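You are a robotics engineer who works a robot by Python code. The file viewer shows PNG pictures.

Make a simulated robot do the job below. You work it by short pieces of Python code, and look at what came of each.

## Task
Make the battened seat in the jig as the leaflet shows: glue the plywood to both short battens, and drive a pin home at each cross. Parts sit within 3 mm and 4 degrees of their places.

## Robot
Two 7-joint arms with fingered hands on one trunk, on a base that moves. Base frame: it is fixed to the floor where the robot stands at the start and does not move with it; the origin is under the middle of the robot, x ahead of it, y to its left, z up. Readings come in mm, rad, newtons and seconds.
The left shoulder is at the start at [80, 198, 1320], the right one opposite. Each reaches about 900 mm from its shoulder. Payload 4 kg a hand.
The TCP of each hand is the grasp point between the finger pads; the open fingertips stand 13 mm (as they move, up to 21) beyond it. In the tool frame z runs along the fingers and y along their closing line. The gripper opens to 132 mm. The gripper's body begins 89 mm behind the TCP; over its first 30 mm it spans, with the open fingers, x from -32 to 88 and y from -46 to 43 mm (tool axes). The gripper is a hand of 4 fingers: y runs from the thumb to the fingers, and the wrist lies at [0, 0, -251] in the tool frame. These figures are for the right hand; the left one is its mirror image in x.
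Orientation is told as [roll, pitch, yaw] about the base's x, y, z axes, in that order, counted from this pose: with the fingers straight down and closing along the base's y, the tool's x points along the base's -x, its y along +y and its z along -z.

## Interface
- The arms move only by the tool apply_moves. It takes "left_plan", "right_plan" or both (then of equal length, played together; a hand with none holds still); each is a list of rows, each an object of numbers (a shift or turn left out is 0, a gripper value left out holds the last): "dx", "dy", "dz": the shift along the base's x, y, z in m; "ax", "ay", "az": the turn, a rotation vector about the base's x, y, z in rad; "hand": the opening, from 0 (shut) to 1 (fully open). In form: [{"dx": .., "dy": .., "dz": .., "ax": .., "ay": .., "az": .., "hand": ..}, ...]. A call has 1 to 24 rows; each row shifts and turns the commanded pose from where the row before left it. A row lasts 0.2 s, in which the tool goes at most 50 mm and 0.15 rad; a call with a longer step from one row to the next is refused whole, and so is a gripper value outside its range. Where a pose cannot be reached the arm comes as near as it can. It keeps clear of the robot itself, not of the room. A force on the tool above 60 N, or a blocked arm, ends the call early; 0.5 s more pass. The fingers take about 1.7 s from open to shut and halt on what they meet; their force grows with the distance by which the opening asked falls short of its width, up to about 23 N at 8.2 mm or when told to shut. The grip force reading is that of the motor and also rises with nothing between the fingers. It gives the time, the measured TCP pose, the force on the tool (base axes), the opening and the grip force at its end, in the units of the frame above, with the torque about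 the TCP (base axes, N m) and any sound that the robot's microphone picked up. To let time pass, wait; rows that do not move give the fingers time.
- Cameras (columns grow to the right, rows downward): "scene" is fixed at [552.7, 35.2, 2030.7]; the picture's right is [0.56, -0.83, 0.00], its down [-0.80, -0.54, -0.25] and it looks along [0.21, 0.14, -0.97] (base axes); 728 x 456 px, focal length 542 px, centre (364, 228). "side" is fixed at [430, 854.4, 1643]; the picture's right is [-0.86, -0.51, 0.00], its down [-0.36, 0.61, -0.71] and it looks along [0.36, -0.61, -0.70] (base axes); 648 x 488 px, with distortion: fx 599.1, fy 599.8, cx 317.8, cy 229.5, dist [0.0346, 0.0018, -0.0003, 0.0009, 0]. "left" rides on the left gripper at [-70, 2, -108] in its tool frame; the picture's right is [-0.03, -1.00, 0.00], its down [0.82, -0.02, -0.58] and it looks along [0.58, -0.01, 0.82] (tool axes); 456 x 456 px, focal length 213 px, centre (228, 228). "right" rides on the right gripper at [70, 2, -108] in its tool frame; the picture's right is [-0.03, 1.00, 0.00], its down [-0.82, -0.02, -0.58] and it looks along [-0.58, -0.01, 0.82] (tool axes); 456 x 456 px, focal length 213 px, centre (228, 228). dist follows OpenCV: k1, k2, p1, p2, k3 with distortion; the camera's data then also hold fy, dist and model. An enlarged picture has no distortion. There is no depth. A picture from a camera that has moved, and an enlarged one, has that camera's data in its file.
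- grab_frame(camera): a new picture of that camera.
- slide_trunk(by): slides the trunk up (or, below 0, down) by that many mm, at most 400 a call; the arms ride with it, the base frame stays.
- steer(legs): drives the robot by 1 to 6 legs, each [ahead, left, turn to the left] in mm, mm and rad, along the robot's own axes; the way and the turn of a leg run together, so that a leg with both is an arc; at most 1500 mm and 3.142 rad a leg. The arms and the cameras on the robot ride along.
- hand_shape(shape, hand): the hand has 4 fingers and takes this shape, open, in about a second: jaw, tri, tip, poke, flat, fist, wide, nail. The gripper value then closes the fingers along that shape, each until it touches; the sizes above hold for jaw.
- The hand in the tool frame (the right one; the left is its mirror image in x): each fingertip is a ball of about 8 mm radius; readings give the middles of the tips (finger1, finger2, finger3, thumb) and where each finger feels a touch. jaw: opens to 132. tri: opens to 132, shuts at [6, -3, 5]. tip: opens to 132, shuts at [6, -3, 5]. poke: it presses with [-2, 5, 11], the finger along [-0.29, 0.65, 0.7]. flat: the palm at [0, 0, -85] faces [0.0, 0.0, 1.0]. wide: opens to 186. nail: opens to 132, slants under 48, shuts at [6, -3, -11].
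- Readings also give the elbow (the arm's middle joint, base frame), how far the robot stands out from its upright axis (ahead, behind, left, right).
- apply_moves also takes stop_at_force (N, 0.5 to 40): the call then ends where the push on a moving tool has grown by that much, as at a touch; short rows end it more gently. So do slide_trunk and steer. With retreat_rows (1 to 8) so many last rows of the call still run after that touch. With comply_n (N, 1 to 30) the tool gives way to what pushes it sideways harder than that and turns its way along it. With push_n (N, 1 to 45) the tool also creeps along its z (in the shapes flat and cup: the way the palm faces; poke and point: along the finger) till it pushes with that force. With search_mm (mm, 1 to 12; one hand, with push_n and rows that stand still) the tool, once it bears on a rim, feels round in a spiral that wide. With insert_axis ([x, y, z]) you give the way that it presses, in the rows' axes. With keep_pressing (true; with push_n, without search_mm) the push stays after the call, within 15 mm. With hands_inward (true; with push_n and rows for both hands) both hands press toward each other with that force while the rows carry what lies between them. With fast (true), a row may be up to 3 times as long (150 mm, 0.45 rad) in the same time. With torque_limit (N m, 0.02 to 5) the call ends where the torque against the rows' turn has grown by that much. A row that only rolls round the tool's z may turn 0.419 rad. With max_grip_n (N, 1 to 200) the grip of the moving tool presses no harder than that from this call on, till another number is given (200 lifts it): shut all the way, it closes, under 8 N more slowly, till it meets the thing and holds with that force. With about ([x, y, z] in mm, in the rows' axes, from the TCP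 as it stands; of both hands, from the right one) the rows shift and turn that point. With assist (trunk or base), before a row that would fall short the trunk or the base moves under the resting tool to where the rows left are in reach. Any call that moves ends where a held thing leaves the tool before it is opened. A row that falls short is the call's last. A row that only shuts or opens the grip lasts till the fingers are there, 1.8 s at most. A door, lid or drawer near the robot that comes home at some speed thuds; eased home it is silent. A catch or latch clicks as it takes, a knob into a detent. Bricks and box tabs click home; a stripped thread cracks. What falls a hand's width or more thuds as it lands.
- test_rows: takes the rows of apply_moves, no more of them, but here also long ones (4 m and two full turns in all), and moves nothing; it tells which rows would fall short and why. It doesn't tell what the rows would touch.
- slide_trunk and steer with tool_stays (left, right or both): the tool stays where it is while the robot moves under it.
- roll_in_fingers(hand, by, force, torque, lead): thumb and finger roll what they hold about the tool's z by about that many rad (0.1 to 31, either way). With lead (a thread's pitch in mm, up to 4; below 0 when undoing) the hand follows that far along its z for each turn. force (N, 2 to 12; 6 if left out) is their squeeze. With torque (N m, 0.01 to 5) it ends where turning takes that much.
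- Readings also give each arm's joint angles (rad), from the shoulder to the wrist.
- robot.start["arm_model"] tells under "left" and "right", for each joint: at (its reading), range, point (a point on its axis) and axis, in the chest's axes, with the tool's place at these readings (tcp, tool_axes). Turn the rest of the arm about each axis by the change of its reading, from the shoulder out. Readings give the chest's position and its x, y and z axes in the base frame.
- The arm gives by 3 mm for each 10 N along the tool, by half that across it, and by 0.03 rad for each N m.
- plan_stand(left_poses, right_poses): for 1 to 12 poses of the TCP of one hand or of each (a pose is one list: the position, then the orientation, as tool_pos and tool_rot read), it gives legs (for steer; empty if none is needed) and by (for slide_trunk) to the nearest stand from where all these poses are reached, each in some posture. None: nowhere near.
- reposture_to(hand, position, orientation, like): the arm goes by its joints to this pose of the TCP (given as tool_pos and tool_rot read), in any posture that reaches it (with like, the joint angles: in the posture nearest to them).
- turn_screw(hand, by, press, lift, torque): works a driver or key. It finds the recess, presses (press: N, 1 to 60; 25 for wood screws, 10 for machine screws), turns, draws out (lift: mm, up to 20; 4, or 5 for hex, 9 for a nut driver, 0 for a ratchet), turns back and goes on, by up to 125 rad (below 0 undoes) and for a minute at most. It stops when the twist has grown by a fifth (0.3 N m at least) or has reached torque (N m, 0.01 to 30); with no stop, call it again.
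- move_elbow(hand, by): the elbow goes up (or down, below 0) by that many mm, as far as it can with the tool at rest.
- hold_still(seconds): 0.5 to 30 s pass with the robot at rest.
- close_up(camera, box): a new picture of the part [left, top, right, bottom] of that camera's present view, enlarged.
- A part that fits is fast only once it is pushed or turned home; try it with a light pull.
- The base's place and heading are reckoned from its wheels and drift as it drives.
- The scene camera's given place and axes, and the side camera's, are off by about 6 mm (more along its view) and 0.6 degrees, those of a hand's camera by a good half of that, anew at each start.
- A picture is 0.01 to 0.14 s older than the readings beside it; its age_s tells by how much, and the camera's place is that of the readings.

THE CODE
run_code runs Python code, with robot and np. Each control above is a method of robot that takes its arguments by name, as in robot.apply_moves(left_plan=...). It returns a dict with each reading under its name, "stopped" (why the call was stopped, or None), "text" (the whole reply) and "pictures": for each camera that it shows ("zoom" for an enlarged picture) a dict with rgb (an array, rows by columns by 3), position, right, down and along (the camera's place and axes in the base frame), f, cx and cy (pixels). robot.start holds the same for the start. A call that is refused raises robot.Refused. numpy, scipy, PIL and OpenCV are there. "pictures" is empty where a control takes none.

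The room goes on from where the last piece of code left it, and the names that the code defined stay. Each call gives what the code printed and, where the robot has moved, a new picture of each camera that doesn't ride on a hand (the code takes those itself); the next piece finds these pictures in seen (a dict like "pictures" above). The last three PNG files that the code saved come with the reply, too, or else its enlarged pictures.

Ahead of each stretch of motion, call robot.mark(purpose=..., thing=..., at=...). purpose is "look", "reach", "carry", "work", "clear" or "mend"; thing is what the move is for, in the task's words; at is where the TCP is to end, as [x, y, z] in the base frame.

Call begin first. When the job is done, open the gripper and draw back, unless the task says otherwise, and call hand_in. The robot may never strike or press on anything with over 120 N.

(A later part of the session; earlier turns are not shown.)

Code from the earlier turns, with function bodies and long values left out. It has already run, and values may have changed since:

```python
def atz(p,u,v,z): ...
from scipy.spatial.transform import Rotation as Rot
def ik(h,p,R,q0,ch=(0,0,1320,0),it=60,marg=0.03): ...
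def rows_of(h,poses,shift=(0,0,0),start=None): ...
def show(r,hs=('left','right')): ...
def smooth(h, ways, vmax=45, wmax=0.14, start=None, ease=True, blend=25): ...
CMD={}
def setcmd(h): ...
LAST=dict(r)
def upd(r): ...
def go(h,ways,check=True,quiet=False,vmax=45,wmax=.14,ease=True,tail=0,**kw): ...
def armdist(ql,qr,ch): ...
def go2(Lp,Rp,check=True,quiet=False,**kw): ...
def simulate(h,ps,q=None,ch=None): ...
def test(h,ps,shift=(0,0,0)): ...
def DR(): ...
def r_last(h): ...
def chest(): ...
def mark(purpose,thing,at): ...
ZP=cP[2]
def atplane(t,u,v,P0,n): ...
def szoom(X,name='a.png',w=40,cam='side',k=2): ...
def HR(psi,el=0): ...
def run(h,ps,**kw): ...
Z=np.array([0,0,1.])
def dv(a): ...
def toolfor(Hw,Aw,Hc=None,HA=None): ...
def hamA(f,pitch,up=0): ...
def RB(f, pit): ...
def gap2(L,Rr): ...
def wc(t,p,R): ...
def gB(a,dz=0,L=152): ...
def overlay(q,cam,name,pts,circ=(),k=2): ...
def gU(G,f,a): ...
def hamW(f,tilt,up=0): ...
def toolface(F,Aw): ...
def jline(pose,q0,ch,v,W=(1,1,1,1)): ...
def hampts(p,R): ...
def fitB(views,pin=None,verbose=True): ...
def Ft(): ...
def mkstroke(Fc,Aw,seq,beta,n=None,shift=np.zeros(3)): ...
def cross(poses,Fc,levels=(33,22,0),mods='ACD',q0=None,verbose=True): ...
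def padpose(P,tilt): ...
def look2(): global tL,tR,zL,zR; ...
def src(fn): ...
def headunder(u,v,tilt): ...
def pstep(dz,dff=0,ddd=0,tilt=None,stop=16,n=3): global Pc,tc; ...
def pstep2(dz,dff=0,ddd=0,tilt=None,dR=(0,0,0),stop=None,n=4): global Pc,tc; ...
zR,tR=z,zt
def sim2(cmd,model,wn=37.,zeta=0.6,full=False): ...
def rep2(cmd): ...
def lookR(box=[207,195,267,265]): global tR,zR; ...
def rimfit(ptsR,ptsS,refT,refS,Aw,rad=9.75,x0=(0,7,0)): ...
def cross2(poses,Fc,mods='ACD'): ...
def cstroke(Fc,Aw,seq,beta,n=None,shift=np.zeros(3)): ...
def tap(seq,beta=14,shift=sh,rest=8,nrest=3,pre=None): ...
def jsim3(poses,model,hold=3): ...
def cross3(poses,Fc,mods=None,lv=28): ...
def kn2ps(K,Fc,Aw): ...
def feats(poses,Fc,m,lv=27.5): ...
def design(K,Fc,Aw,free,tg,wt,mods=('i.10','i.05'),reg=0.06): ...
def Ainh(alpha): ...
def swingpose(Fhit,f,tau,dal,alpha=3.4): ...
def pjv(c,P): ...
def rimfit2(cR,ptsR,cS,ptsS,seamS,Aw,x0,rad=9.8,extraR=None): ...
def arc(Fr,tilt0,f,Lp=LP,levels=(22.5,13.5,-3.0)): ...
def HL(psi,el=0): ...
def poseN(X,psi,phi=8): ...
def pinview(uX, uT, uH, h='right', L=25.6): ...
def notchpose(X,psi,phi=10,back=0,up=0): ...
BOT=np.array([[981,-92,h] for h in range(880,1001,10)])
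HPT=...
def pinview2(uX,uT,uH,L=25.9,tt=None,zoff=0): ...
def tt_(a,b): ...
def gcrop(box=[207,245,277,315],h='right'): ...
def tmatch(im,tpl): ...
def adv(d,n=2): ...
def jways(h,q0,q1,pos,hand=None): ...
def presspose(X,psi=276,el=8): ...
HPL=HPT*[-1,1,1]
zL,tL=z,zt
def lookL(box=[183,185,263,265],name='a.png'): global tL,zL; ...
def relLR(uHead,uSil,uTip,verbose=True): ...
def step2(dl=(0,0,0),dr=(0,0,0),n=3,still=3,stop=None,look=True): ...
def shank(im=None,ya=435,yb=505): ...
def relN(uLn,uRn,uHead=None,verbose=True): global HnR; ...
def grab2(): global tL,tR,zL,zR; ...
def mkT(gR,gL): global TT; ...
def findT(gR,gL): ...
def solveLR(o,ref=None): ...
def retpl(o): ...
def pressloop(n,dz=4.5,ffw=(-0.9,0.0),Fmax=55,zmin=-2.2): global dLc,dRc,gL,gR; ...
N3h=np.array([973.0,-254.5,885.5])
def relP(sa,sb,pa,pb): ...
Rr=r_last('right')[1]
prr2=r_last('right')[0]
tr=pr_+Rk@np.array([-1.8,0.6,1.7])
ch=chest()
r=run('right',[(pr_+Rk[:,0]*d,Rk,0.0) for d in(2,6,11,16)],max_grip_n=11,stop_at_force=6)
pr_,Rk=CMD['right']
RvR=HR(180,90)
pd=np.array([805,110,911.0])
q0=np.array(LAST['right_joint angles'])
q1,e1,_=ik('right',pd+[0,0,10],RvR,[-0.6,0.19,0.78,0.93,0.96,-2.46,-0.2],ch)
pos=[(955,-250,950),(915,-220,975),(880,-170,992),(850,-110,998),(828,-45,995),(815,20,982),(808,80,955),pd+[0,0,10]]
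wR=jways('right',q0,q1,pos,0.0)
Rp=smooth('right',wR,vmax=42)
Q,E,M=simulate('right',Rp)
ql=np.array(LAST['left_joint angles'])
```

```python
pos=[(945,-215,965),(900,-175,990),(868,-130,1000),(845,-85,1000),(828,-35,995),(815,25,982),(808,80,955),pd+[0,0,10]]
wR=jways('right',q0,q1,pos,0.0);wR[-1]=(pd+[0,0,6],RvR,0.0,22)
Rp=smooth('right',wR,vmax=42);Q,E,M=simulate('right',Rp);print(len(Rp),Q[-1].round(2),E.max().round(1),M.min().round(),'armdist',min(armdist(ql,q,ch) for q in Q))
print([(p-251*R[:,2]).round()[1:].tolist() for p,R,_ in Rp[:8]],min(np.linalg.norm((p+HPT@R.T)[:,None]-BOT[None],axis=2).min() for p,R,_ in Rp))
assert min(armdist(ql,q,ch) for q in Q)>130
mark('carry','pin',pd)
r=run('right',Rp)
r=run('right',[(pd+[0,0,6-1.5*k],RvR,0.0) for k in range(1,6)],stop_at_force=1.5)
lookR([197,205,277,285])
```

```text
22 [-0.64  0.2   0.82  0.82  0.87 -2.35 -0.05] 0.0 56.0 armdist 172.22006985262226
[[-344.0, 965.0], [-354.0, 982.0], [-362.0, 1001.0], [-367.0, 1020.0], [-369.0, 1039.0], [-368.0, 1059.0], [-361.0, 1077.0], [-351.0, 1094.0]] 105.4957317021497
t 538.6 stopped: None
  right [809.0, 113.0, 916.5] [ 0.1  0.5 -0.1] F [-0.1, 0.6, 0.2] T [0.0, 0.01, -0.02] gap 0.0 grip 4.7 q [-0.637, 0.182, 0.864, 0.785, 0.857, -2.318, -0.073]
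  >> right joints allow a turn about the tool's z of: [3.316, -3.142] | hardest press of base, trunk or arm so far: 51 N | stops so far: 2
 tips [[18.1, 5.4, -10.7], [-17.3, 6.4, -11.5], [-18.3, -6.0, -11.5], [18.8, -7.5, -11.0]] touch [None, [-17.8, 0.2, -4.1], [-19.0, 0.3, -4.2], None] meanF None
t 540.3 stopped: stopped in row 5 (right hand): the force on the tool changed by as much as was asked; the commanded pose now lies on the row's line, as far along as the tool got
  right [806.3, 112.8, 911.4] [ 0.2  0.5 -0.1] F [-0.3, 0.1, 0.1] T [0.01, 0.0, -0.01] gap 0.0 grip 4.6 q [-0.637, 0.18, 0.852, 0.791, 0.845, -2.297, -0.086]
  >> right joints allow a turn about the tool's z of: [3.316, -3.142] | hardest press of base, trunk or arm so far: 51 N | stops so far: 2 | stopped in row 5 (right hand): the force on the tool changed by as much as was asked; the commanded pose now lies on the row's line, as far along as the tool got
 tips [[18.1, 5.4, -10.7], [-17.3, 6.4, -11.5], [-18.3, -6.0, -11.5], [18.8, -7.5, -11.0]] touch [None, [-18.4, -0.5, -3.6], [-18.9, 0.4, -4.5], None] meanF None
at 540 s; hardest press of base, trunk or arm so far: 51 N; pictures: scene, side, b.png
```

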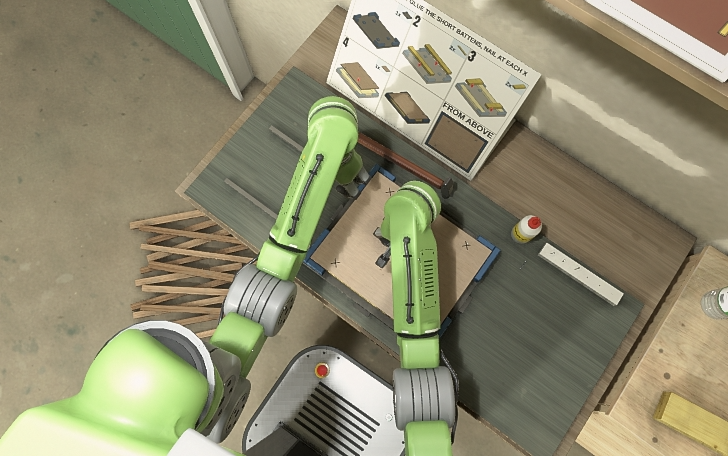

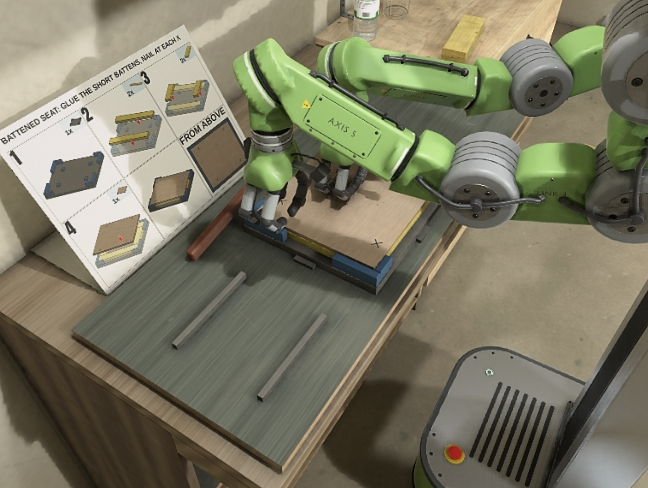

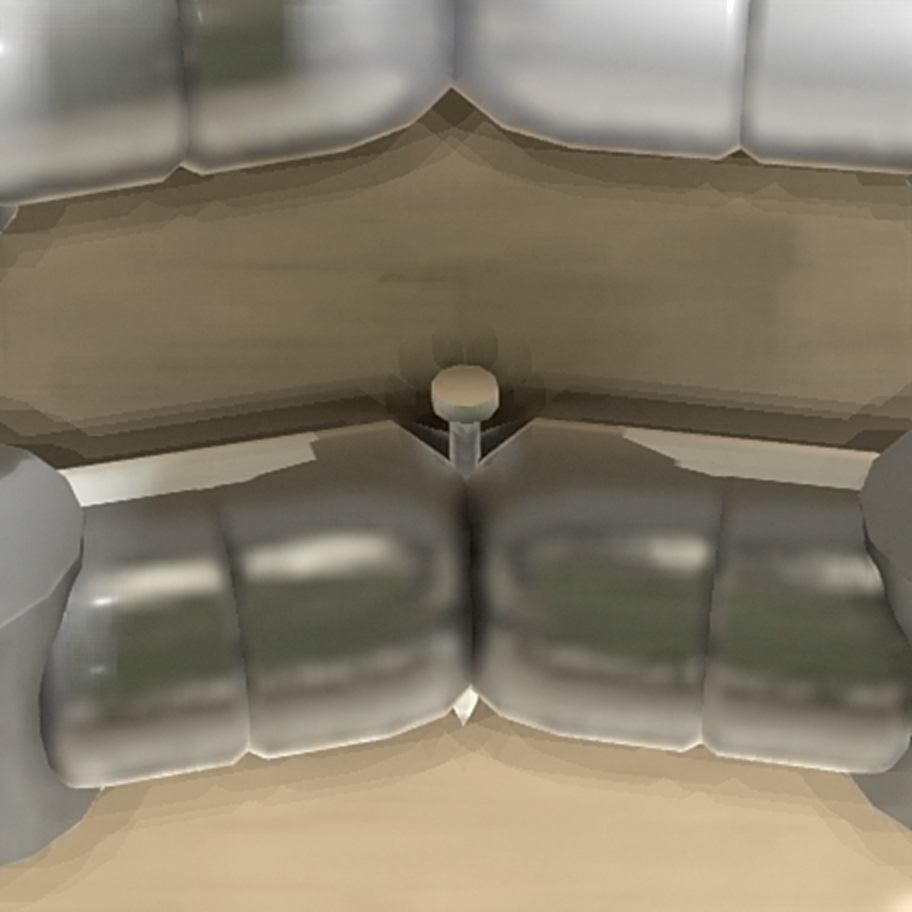

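```python
pr_,Rr=CMD['right'];ch=chest()
mark('clear','pin',pr_+[0,0,14])
r=run('right',[(pr_,Rr,0.04),(pr_,Rr,0.07),(pr_+[0,0,3],Rr,0.07),(pr_+[0,0,9],Rr,0.07),(pr_+[0,0,14],Rr,0.07)])
lookR([197,185,277,265])
zs=szoom(np.array([828,110,914.]),'a.png',w=50,cam='side')
XFL=np.array([887.2,194.4,ZP])
for pc_,pp_ in((279,88),(284,93)):
    R=HL(pc_,0);print('cage',*[np.round(v,2) for v in ik('left',XFL-R@np.array([31,0,-4.]),R,[0.143,-0.04,0.76,0.55,2.15,-1.76,0.25],ch)])
    R=HR(pp_,8);print('press',*[np.round(v,2) for v in ik('right',XFL+[0,0,33.7]-R@np.array([-18,-12.5,-12.9]),R,[0.045,0.3,0.8,0.3,2.06,-1.99,0.33],ch)])
```

```text
t 542.3 stopped: None
  right [806.9, 112.4, 924.6] [ 0.2  0.2 -0.1] F [0.5, -0.1, -0.4] T [0.02, 0.0, 0.05] gap 9.1 grip 0.0 q [-0.637, 0.173, 0.895, 0.778, 0.874, -2.34, -0.056]
  >> right joints allow a turn about the tool's z of: [3.316, -3.142] | hardest press of base, trunk or arm so far: 51 N | stops so far: 2
 tips [[17.9, 12.1, -10.7], [-17.9, 12.6, -11.7], [-18.3, -13.4, -11.3], [18.5, -12.0, -11.0]] touch None meanF None
cage [ 0.48  0.75  0.07  0.2   2.27 -2.35  0.3 ] 0.01 0.0
press [-0.29  0.43  0.55  0.27  1.95 -1.43  0.12] 0.01 0.0
cage [ 0.49  0.46  0.4   0.24  2.27 -2.26  0.33] 0.0 0.0
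press [-0.28  0.63  0.36  0.2   1.98 -1.54  0.09] 0.0 0.0
at 542 s; hardest press of base, trunk or arm so far: 51 N; pictures: scene, side, b.png, a.png
```

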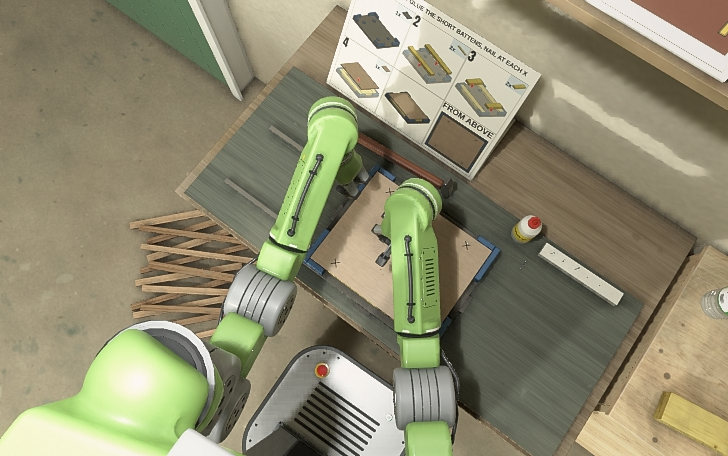

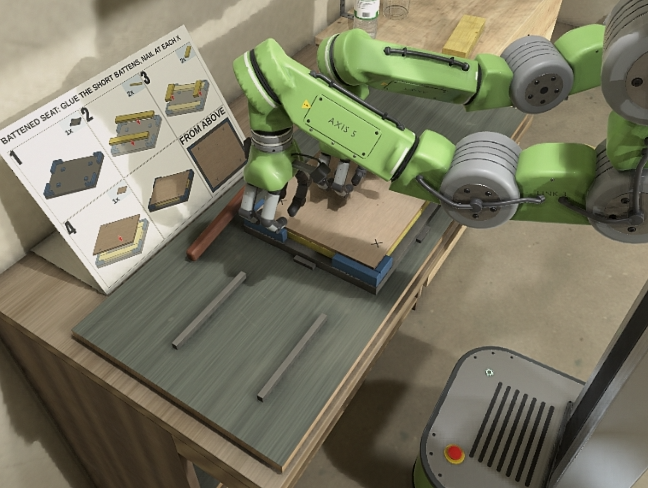

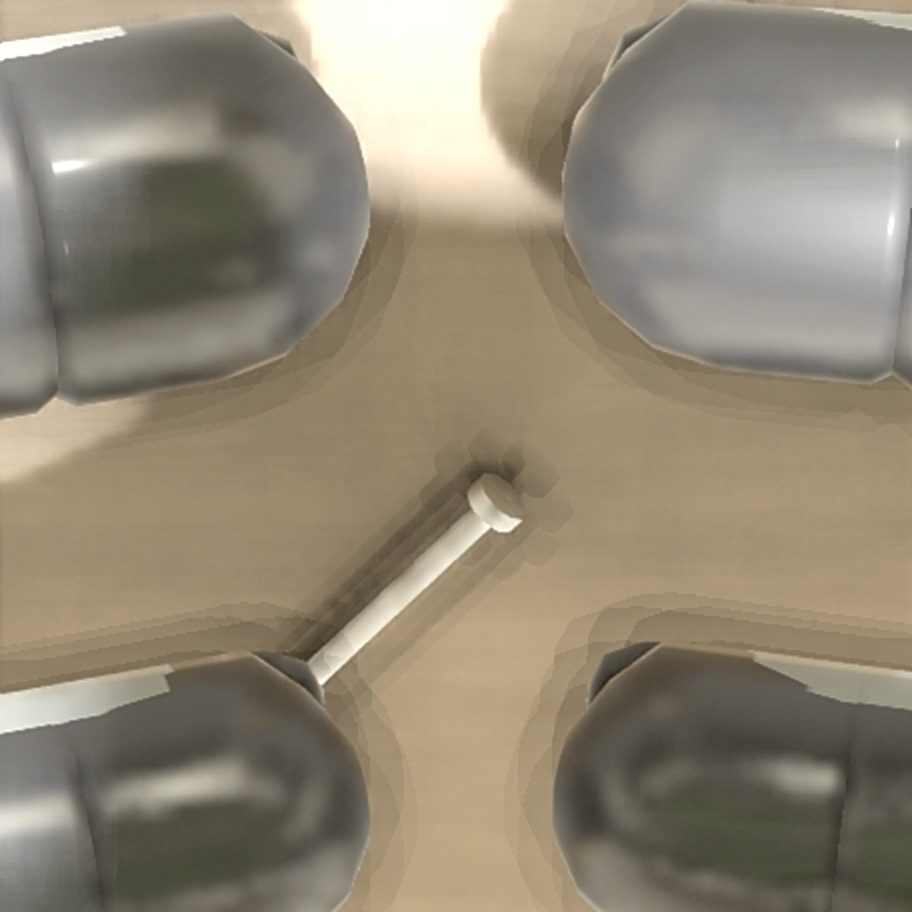

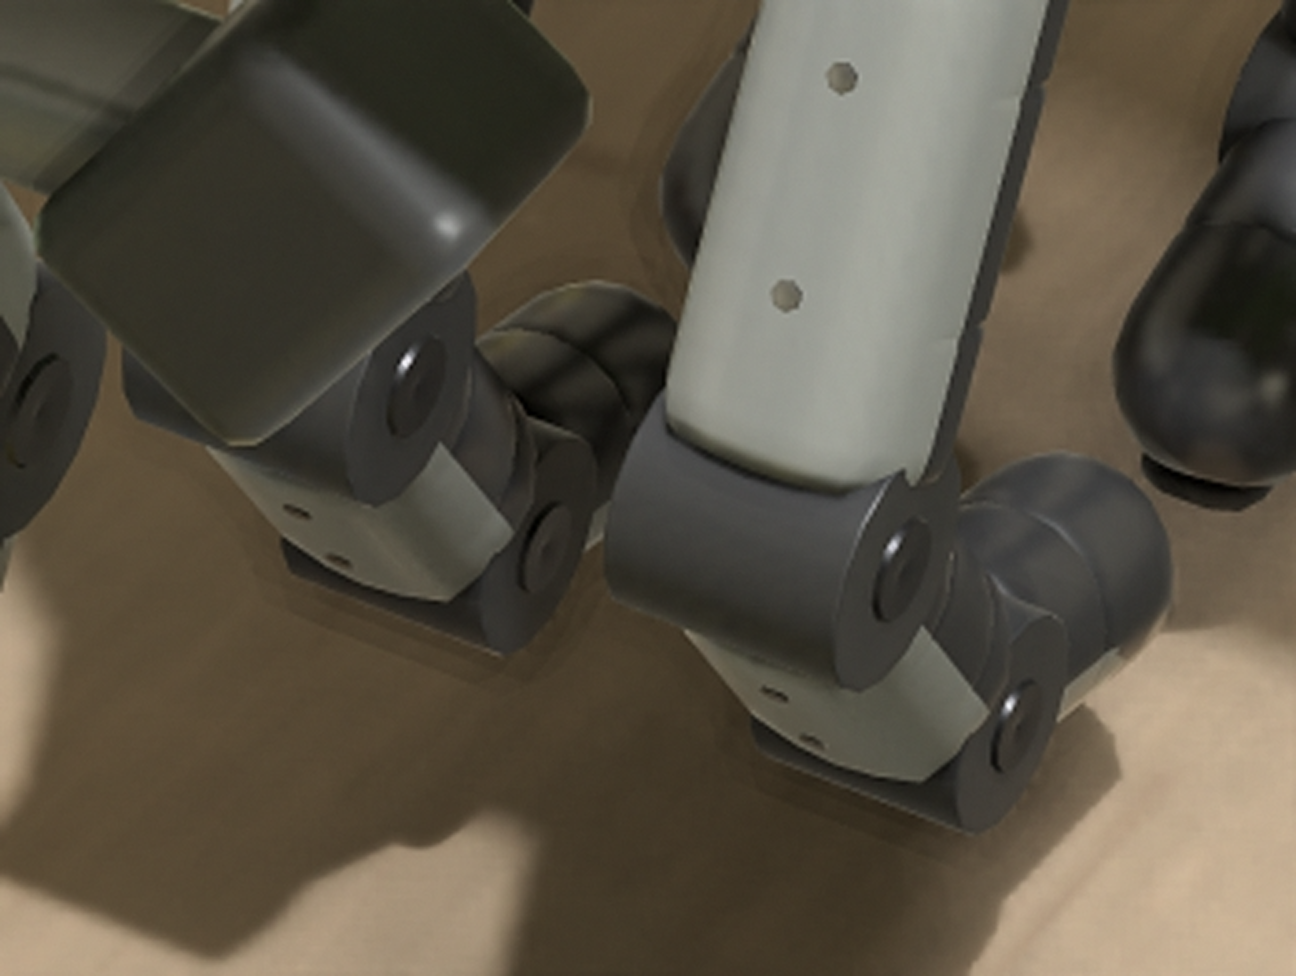

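```python
c=wc(tR,r_last('right')[0]+[0,0,1],r_last('right')[1]);Hd=atz(c,496/2,503/2,ZP+1.7);Sh=atz(c,316/2,674/2,ZP+0.8);u_=(Hd-Sh)*[1,1,0];u_/=np.linalg.norm(u_)
hd_=np.degrees(np.arctan2(u_[1],u_[0]))%360;print(Hd.round(1),hd_)
pr_,Rr=CMD['right'];pl,Rl=CMD['left'];ch=chest()
Rf=HR(90,8);pw=np.array([850,-35,1000.]);q0=np.array(LAST['right_joint angles']);q1,e1,_=ik('right',pw,Rf,[0.1,0.2,0.8,0.4,2.06,-1.9,0.33],ch);print(q1.round(2),e1)
pos=[(808,95,950),(812,70,975),(820,42,992),(828,15,1000),(838,-12,1002),pw]
wR=jways('right',q0,q1,pos,0.0);wR[-1]=(pw,Rf,0.0)
Rp=smooth('right',wR,vmax=40);Qr,E,M=simulate('right',Rp);print(len(Rp),Qr[-1].round(2),E.max().round(1),M.min().round(),[(p+HPT@R.T)[:,2].min().round() for p,R,_ in Rp[::3]])
Rk=HL(hd_,90);offLv=np.array([5.5,0.5,0]);pk=Hd+5.5*u_+offLv;pk[2]=ZP+13
Lp=smooth('left',[(np.array([822,200,965.]),HL((180+hd_)/2,90),0.09),(pk+[0,12,12],Rk,0.09),(pk,Rk,0.09,12)],vmax=35)
Lp=[(pl,Rl,0.09)]*(len(Rp)-len(Lp)+2)+Lp;Ql,E,M=simulate('left',Lp);print(len(Lp),Ql[-1].round(2),E.max().round(1),M.min().round())
dmin=min(armdist(a,Qr[min(i,len(Qr)-1)],ch) for i,a in enumerate(Ql));print('armdist',dmin)
assert dmin>125
mark('reach','pin',pk)
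r=go2(Lp,Rp)
lookL([168,180,288,300],'b.png')
```

```text
[817.7 112.2 915.2] 140.09456901491956
[ 0.22 -0.02  1.01  0.44  2.17 -2.18  0.59] 0.0011092162431355975
16 [ 0.22 -0.02  1.15  0.22  2.14 -2.16  0.5 ] 0.0 109.0 [np.float64(941.0), np.float64(966.0), np.float64(983.0), np.float64(989.0), np.float64(987.0), np.float64(984.0)]
18 [-0.22 -0.16  1.05  1.04  1.   -2.52 -1.06] 0.0 83.0
armdist 182.44469639942858
t 546.8 stopped: None
  left [815.4, 118.2, 929.2] [  0.    0.  139.9] F [-0.5, -0.1, -0.4] T [0.03, -0.01, -0.02] gap 11.8 grip 0.0 q [-0.222, -0.243, 1.197, 0.962, 0.962, -2.47, -1.094]
  right [854.1, -31.7, 999.2] [  0.3  81.7 -89.9] F [-0.1, 0.1, 0.0] T [0.04, -0.02, -0.01] gap 0.1 grip 11.1 q [0.215, -0.04, 1.148, 0.265, 2.14, -2.161, 0.522]
  >> left joints allow a turn about the tool's z of: [2.094, -4.189] | right joints allow a turn about the tool's z of: [2.443, -3.84] | hardest press of base, trunk or arm so far: 51 N | stops so far: 2
   left read-cmd [-6.4 -1.4  2.7] meanF None touch None
   right read-cmd [ 1.5  0.  -0.8] meanF None touch None
at 547 s; hardest press of base, trunk or arm so far: 51 N; pictures: scene, side, b.png
```

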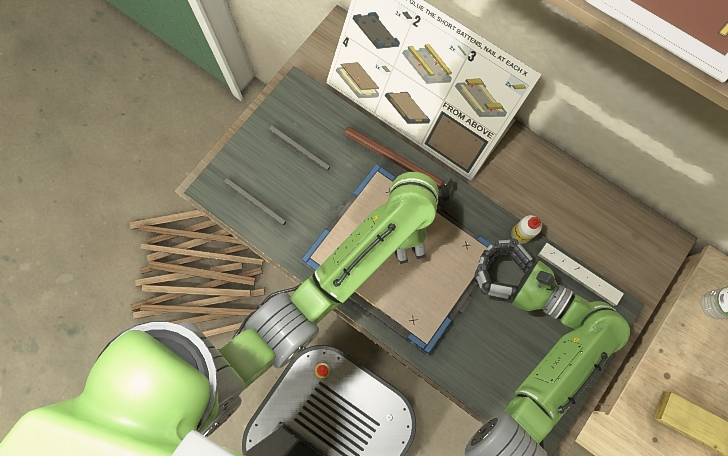

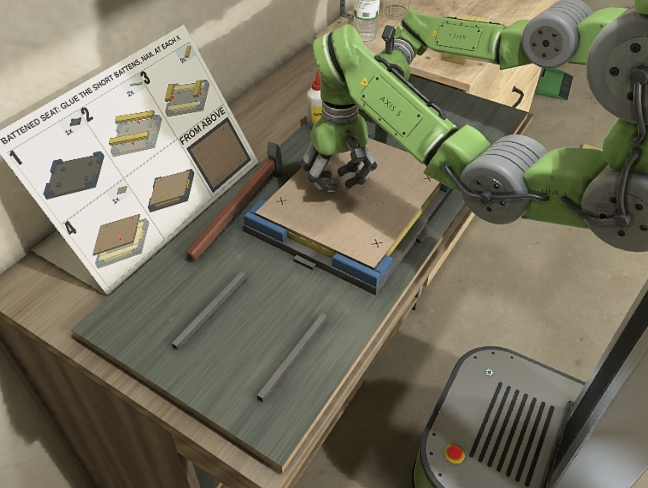

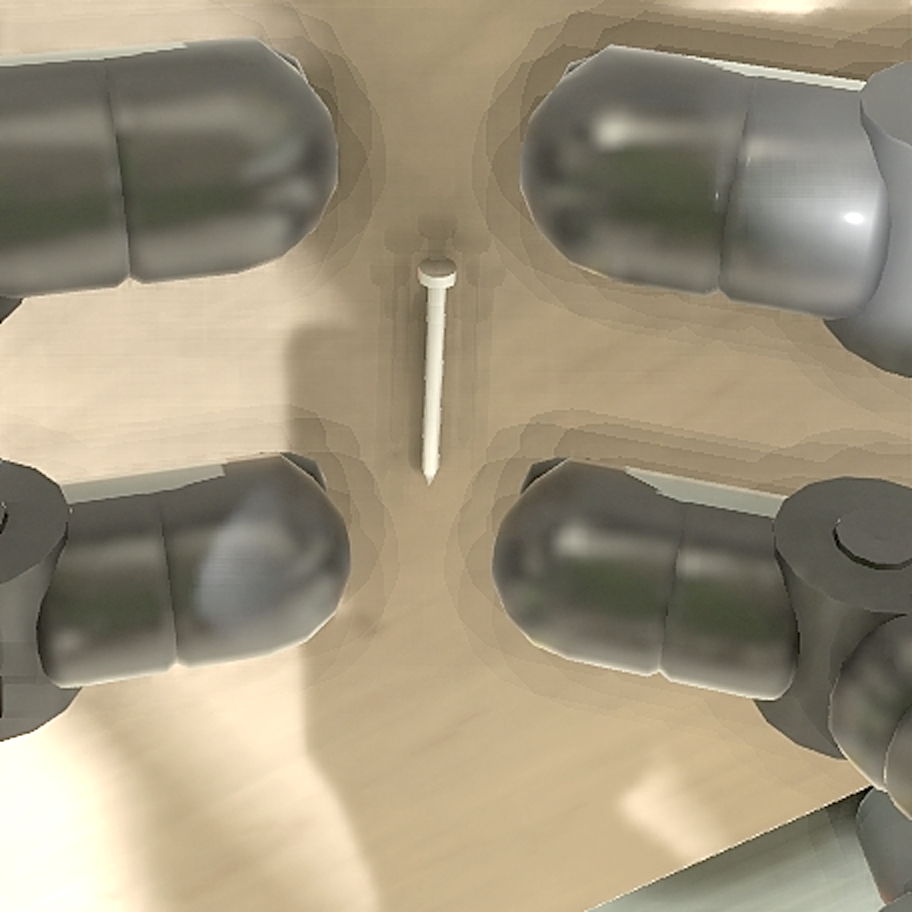

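```python
def flatpick(h,uH,uT,tt,zs_=ZP,zo=0.0,grab=11.2):
    s_=1 if h=='right' else -1
    p,R=CMD[h];pr=r_last(h)[0]+[0,0,zo];c=wc(tt,pr,r_last(h)[1])
    Hn=R.T@(atz(c,uH[0]/2,uH[1]/2,zs_+1.7)-pr);Tn=R.T@(atz(c,uT[0]/2,uT[1]/2,zs_+0.3)-pr);L_=np.linalg.norm(Hn-Tn)
    mid=Hn+(Tn-Hn)*grab/L_;dl_=np.array([mid[0]+18*s_,mid[1]-(0.6 if s_>0 else 0.3),0]);ang=np.arctan2((Hn-Tn)[1]*s_,(Hn-Tn)[0]*s_)
    print('head',Hn.round(1),'tip',Tn.round(1),'len',L_.round(1),'shift',dl_.round(2),'angle',np.degrees(ang).round(1))
    cg=p+R@(dl_+[-18*s_,0,0]);R2=R@Rot.from_rotvec([0,0,ang]).as_matrix();t=cg-R2@[-18*s_,0,0];t[2]=p[2]-(pr[2]-(zs_+0.3))
    return t,R2
def shutflat(h,t,R2):
    go(h,[(t+[0,0,4],R2,0.09,7),(t,R2,0.09,4)],check=False,quiet=True)
    r=robot.apply_moves(**{h+'_plan':[{},{},{}]},push_n=3);upd(r);z0=r[h+'_tool_pos'][2]
    r=robot.apply_moves(**{h+'_plan':[{'hand':0.0},{},{}]},push_n=3,max_grip_n=5);show(r,(h,));print(z0,r[h+'_fingertips'],r.get(h+'_touch'));setcmd(h)
t_,R2=flatpick('left',(437,276),(429,485),tL,zo=-1.0)
mark('reach','pin',t_)
shutflat('left',t_,R2)
lookL([188,210,258,280],'b.png')
```

```text
head [ 8.1 -0.4 13. ] tip [33.8 -0.1 14.4] len 25.7 shift [ 1.28 -0.54  0.  ] angle 0.6
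t 549.8 stopped: None
  left [817.8, 117.6, 911.0] [ -0.1  -0.1 139.4] F [-0.6, -0.3, 3.0] T [0.02, -0.04, -0.04] gap 0.0 grip 5.5 q [-0.222, -0.22, 1.127, 0.976, 0.915, -2.405, -1.15]
  >> left joints allow a turn about the tool's z of: [2.094, -4.363] | hardest press of base, trunk or arm so far: 51 N | stops so far: 2
912.9 [[-18.1, 6.4, -10.9], [18.0, 6.0, -11.1], [17.9, -5.5, -10.7], [-17.5, -7.1, -10.5]] None
at 550 s; hardest press of base, trunk or arm so far: 51 N; pictures: scene, side, b.png
```

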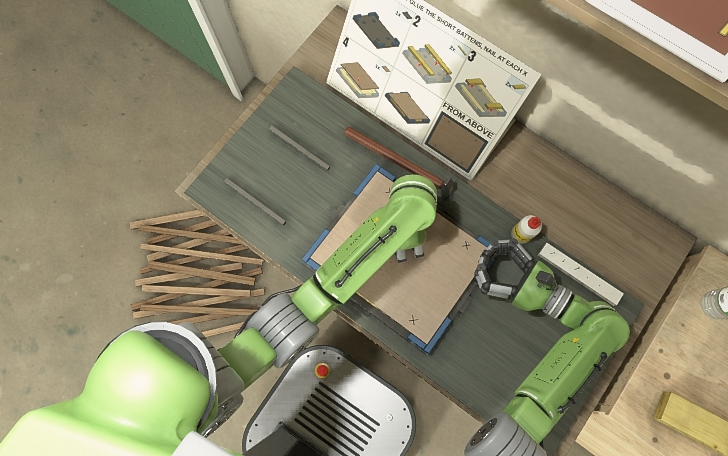

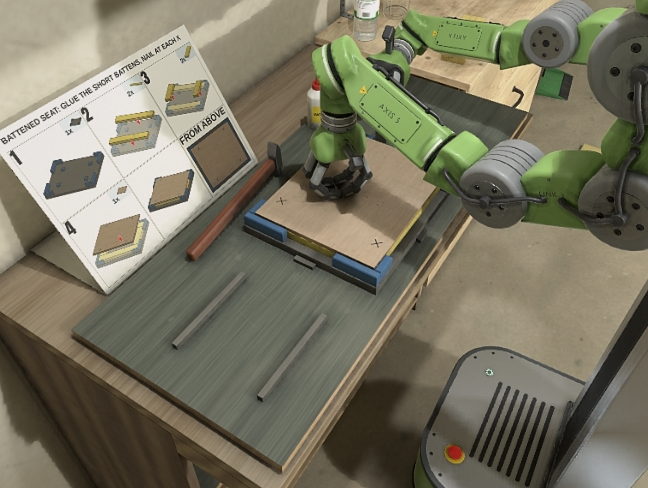

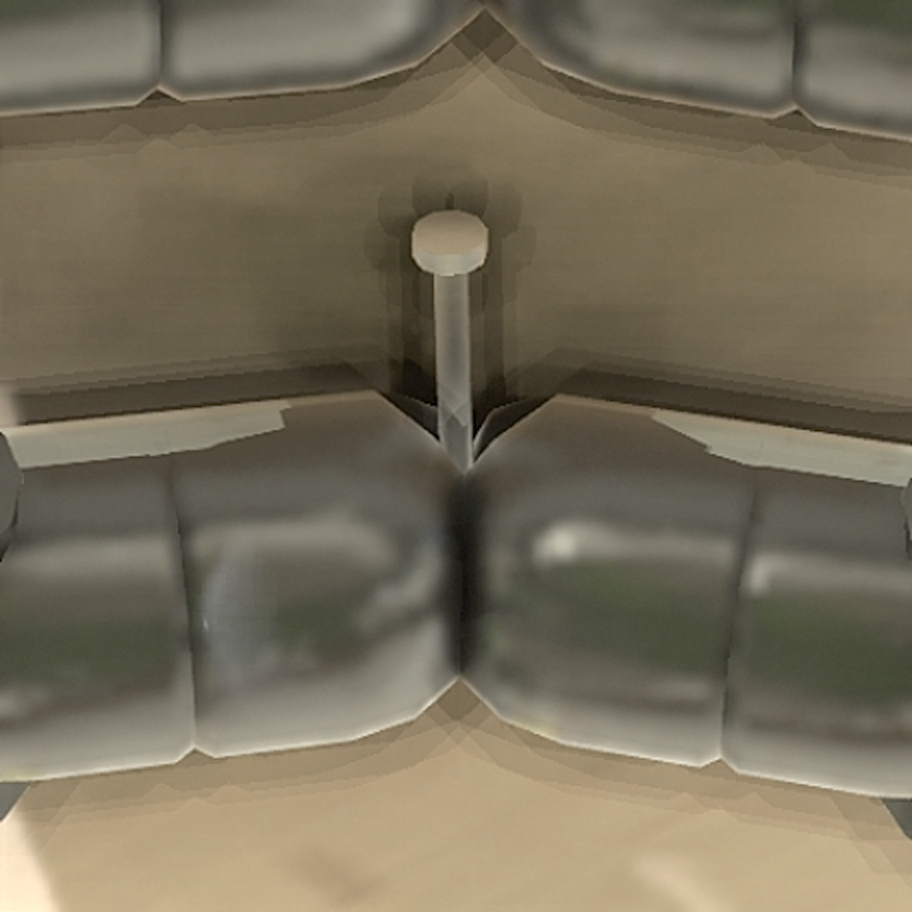

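```python
print(atplane(tL,450/2,233/2,[0,0,-4.0],np.array([0,0,1.])).round(2))
pl,Rl=CMD['left'];mark('carry','pin',pl+[0,0,12])
r=run('left',[(pl+[0,0,d],Rl,0.0) for d in(2,5,9,12)],max_grip_n=11)
lookL([188,210,258,280],'b.png')
```

```text
[ 5.85  1.44 -4.  ]
t 551.2 stopped: None
  left [817.1, 117.3, 922.2] [ -0.1  -0.2 139.3] F [-0.1, 0.2, 0.0] T [-0.02, 0.01, 0.02] gap 0.0 grip 5.0 q [-0.223, -0.23, 1.171, 0.962, 0.942, -2.445, -1.121]
  >> left joints allow a turn about the tool's z of: [2.094, -4.363] | hardest press of base, trunk or arm so far: 51 N | stops so far: 2
 tips [[-18.1, 6.4, -10.9], [18.0, 6.0, -11.1], [17.9, -5.5, -10.7], [-18.4, -6.3, -10.4]] touch None meanF None
at 551 s; hardest press of base, trunk or arm so far: 51 N; pictures: scene, side, b.png
```

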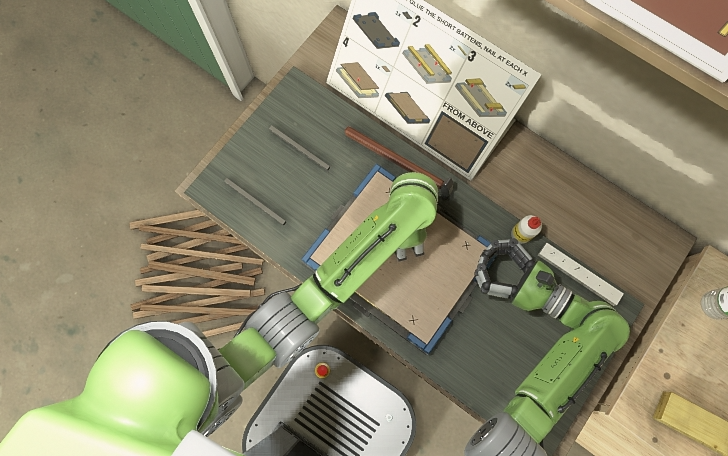

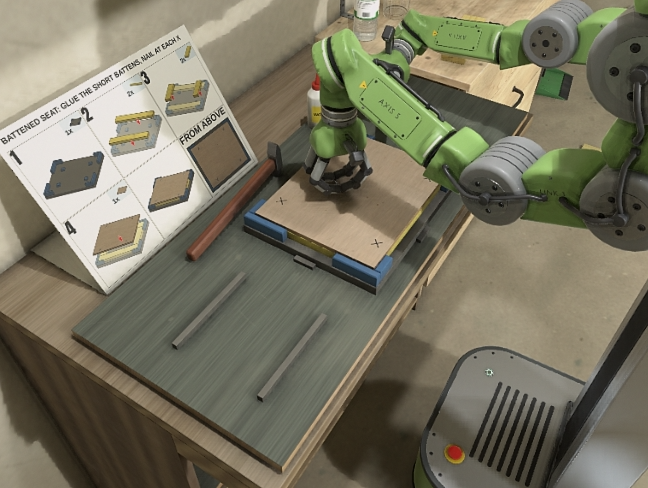

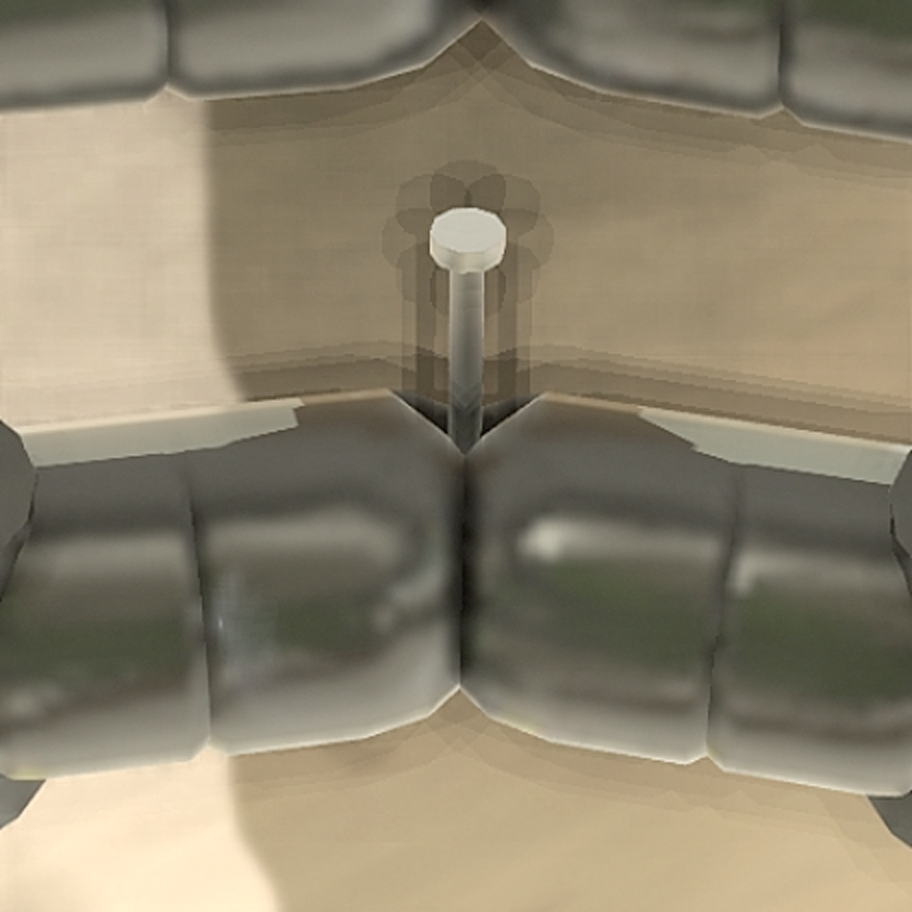

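```python
ch=chest();pl,Rl=CMD['left'];pr_,Rr=CMD['right']
PTL=np.array([5.8+26.2,0.5,-4.0]);oL=np.array([6.0,1.3,-1.5])
Rb=HL(283,0);pb=XFL+[0,0,7]-Rb@PTL+oL;q0=np.array(LAST['left_joint angles']);q1,e1,_=ik('left',pb,Rb,[0.49,0.46,0.4,0.3,2.27,-2.26,0.33],ch)
pos=[(830,130,940),(842,145,952),(855,160,960),(868,173,964),(882,184,962),pb]
wL=jways('left',q0,q1,pos,0.0);wL[-1]=(pb,Rb,0.0)
Lp=smooth('left',wL,vmax=25);Ql,E,M=simulate('left',Lp);print(len(Lp),Ql[-1].round(2),E.max().round(1),M.min().round(),[(p+HPL[:-4]@R.T)[:,2].min().round() for p,R,_ in Lp[::2]])
PFR=np.array([-18,-12.5,-12.9]);Rf=HR(90,8);pf=XFL+[0,0,33.7]-Rf@PFR;ph=pf-45*dv(90)+[0,0,12]
Rp=smooth('right',[(np.array([872,80,992.]),Rf,0.0),(ph,Rf,0.0,25)],vmax=35);Rp=[(pr_,Rr,0.0)]*(len(Lp)-len(Rp)+1)+Rp
Qr,E,M=simulate('right',Rp);print(len(Rp),Qr[-1].round(2),E.max().round(1),M.min().round())
print('gap',[np.linalg.norm((a[0]+HPL@a[1].T)[:,None]-(b[0]+HPT@b[1].T)[None],axis=2).min().round() for a,b in zip(Lp,Rp)][::2])
print('bottle',min(np.linalg.norm((p+HPT@R.T)[:,None]-BOT[None],axis=2).min() for p,R,_ in Rp))
mark('carry','pin',pb)
r=go2(Lp,Rp);print(r['right_fingertips'],r['left_fingertips'])
lookL([188,200,258,285],'a.png');lookR([177,150,297,270])
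```

```text
21 [ 0.48  0.56  0.43  0.04  2.25 -2.26  0.26] 0.0 83.0 [np.float64(936.0), np.float64(946.0), np.float64(948.0), np.float64(950.0), np.float64(949.0), np.float64(947.0), np.float64(946.0), np.float64(943.0), np.float64(941.0), np.float64(934.0), np.float64(925.0)]
22 [-0.21  0.36  0.7   0.21  1.97 -1.58  0.19] 0.0 108.0
gap [np.float64(122.0), np.float64(138.0), np.float64(153.0), np.float64(174.0), np.float64(188.0), np.float64(199.0), np.float64(213.0), np.float64(210.0), np.float64(152.0), np.float64(104.0), np.float64(63.0)]
bottle 46.63132216478087
t 556.8 stopped: None
  left [896.3, 195.4, 950.2] [-166.   -89.9   89. ] F [-1.4, -0.7, -0.4] T [0.0, 0.02, 0.01] gap 0.0 grip 10.9 q [0.489, 0.492, 0.538, 0.016, 2.255, -2.267, 0.274]
  right [905.3, 166.3, 972.6] [ -0.6  81.6 -90.8] F [0.8, -0.2, -0.4] T [0.01, -0.04, -0.03] gap 0.1 grip 10.8 q [-0.204, 0.339, 0.717, 0.237, 1.957, -1.581, 0.213]
  >> left joints allow a turn about the tool's z of: [3.491, -2.618] | right joints allow a turn about the tool's z of: [2.793, -3.316] | hardest press of base, trunk or arm so far: 51 N | stops so far: 2
   left read-cmd [-0.3  0.5 -0.8] meanF None touch None
   right read-cmd [ 2.7 -1.6 -2.6] meanF None touch None
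[[17.8, 5.2, -10.9], [-17.9, 4.8, -11.5], [-18.3, -5.5, -10.8], [17.6, -5.8, -10.8]] [[-17.8, 4.9, -10.4], [18.0, 6.0, -11.1], [17.9, -5.5, -10.7], [-18.4, -6.3, -10.4]]
at 557 s; hardest press of base, trunk or arm so far: 51 N; pictures: scene, side, a.png, b.png
```

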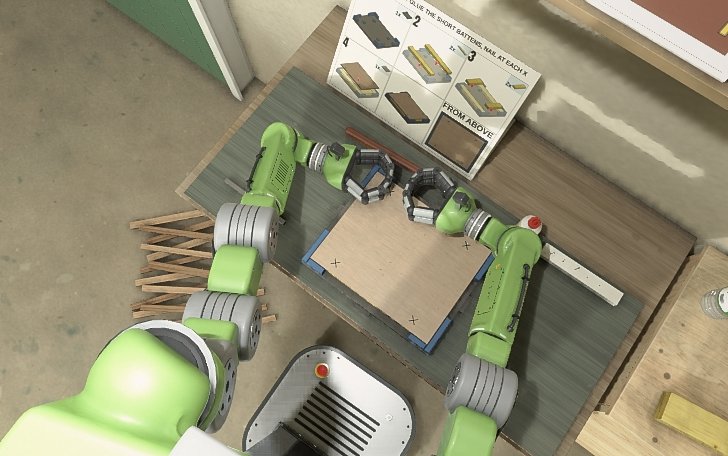

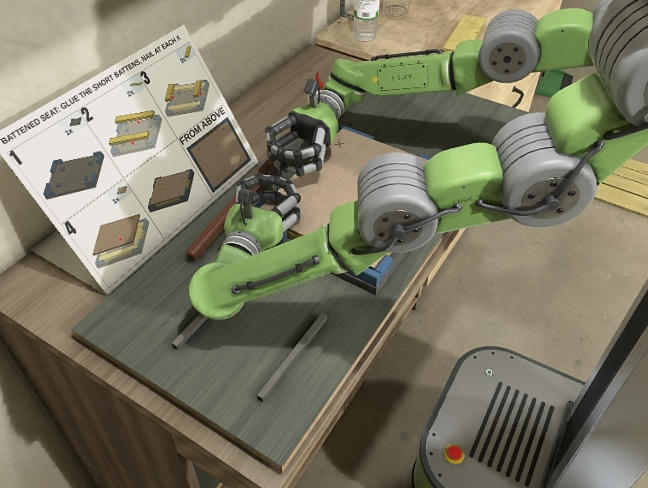

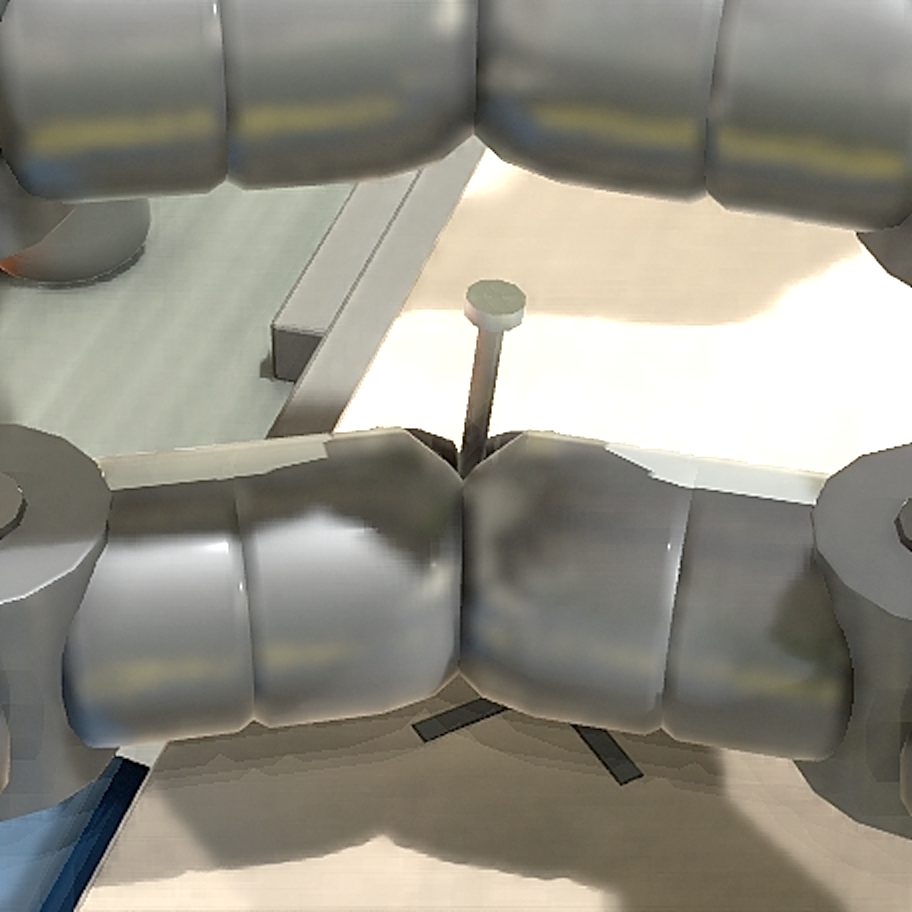

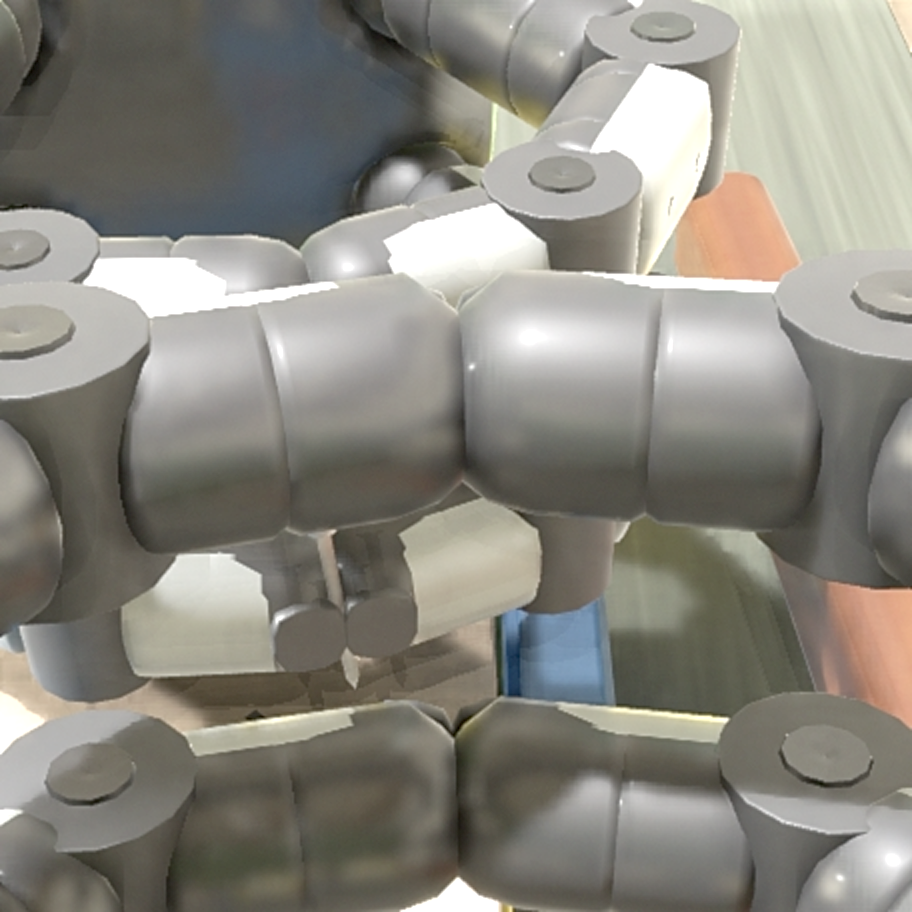

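```python
CAGE,PRESS='left','right';SG={'right':1,'left':-1}
dd2=dv(283);ff2=CMD['left'][1][:,1]*[1,1,0];ff2/=np.linalg.norm(ff2);B=np.array([ff2,dd2,Z])
def cagepin(tt,uH,uS):
    a=atplane(tt,uH[0]/2,uH[1]/2,[0,0,-4.0],np.array([0,0,1.]));b=atplane(tt,uS[0]/2,uS[1]/2,[0,0,-4.0],np.array([0,0,1.]));d=(b-a)/np.linalg.norm(b-a)
    lean=np.degrees(np.arcsin(-d[1]));print('head',a.round(2),'tip',(a+26.2*d).round(2),'lean toward +y',lean.round(1));return a,a+26.2*d,lean
Hn,Tn,ln=cagepin(tL,(496,297),(474,465))
plr,Rlr=r_last('left');c=wc(tL,plr,Rlr);X_=atz(c,552.5/2,685/2,ZP);dl_=X_-(plr+Rlr@Tn);print(X_.round(1),(B@dl_).round(2))
def step3(dc=(0,0,0),dp=(0,0,0),n=3,still=3,stop=None):
    d={CAGE:dc,PRESS:dp};al=list(np.arange(1,n+1)/n)+[1]*still;P={}
    for h in d: p,R=CMD[h];a=np.array(d[h],float)@B;P[h]=[(p+a*u,R) for u in al]
    kw={} if stop is None else dict(stop_at_force=stop)
    r=robot.apply_moves(left_plan=rows_of('left',P['left']),right_plan=rows_of('right',P['right']),**kw);upd(r)
    if r['stopped']: print('STOPPED',r['stopped']);setcmd('left');setcmd('right')
    else: CMD['left']=P['left'][-1];CMD['right']=P['right'][-1]
    F={h:B@np.array(r.get(h+'_mean force') or r[h+'_contact_force']) for h in d}
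    print('P',(B@(r_last(PRESS)[0]-P00[PRESS])).round(1),'F',F[PRESS].round(1),'| C',(B@(r_last(CAGE)[0]-P00[CAGE])).round(1),'F',F[CAGE].round(1),'touch',[t for t in (r.get(PRESS+'_touch') or []) if t])
    return r,F[PRESS],F[CAGE]
P00={h:r_last(h)[0] for h in('left','right')}
v=B@dl_;mark('carry','pin',CMD['left'][0]+dl_)
step3((v[0],v[1],v[2]+2.5),(0,12,-5),n=3,still=2)
lookL([188,200,258,285],'a.png');lookR([177,170,277,290])
```

```text
head [ 5.63 -1.15 -4.  ] tip [31.75  0.94 -4.  ] lean toward +y -4.6
[886.9 194.7 913.5] [-6.62  0.11 -4.94]
P [-0.1 10.2 -2.9] F [-0.1 -0.8  1.8] | C [-7.  -0.9 -1.9] F [ 0.4  0.2 -0. ] touch [[-24.7, 49.7, -49.9]]
at 558 s; hardest press of base, trunk or arm so far: 51 N; pictures: scene, side, a.png, b.png
```

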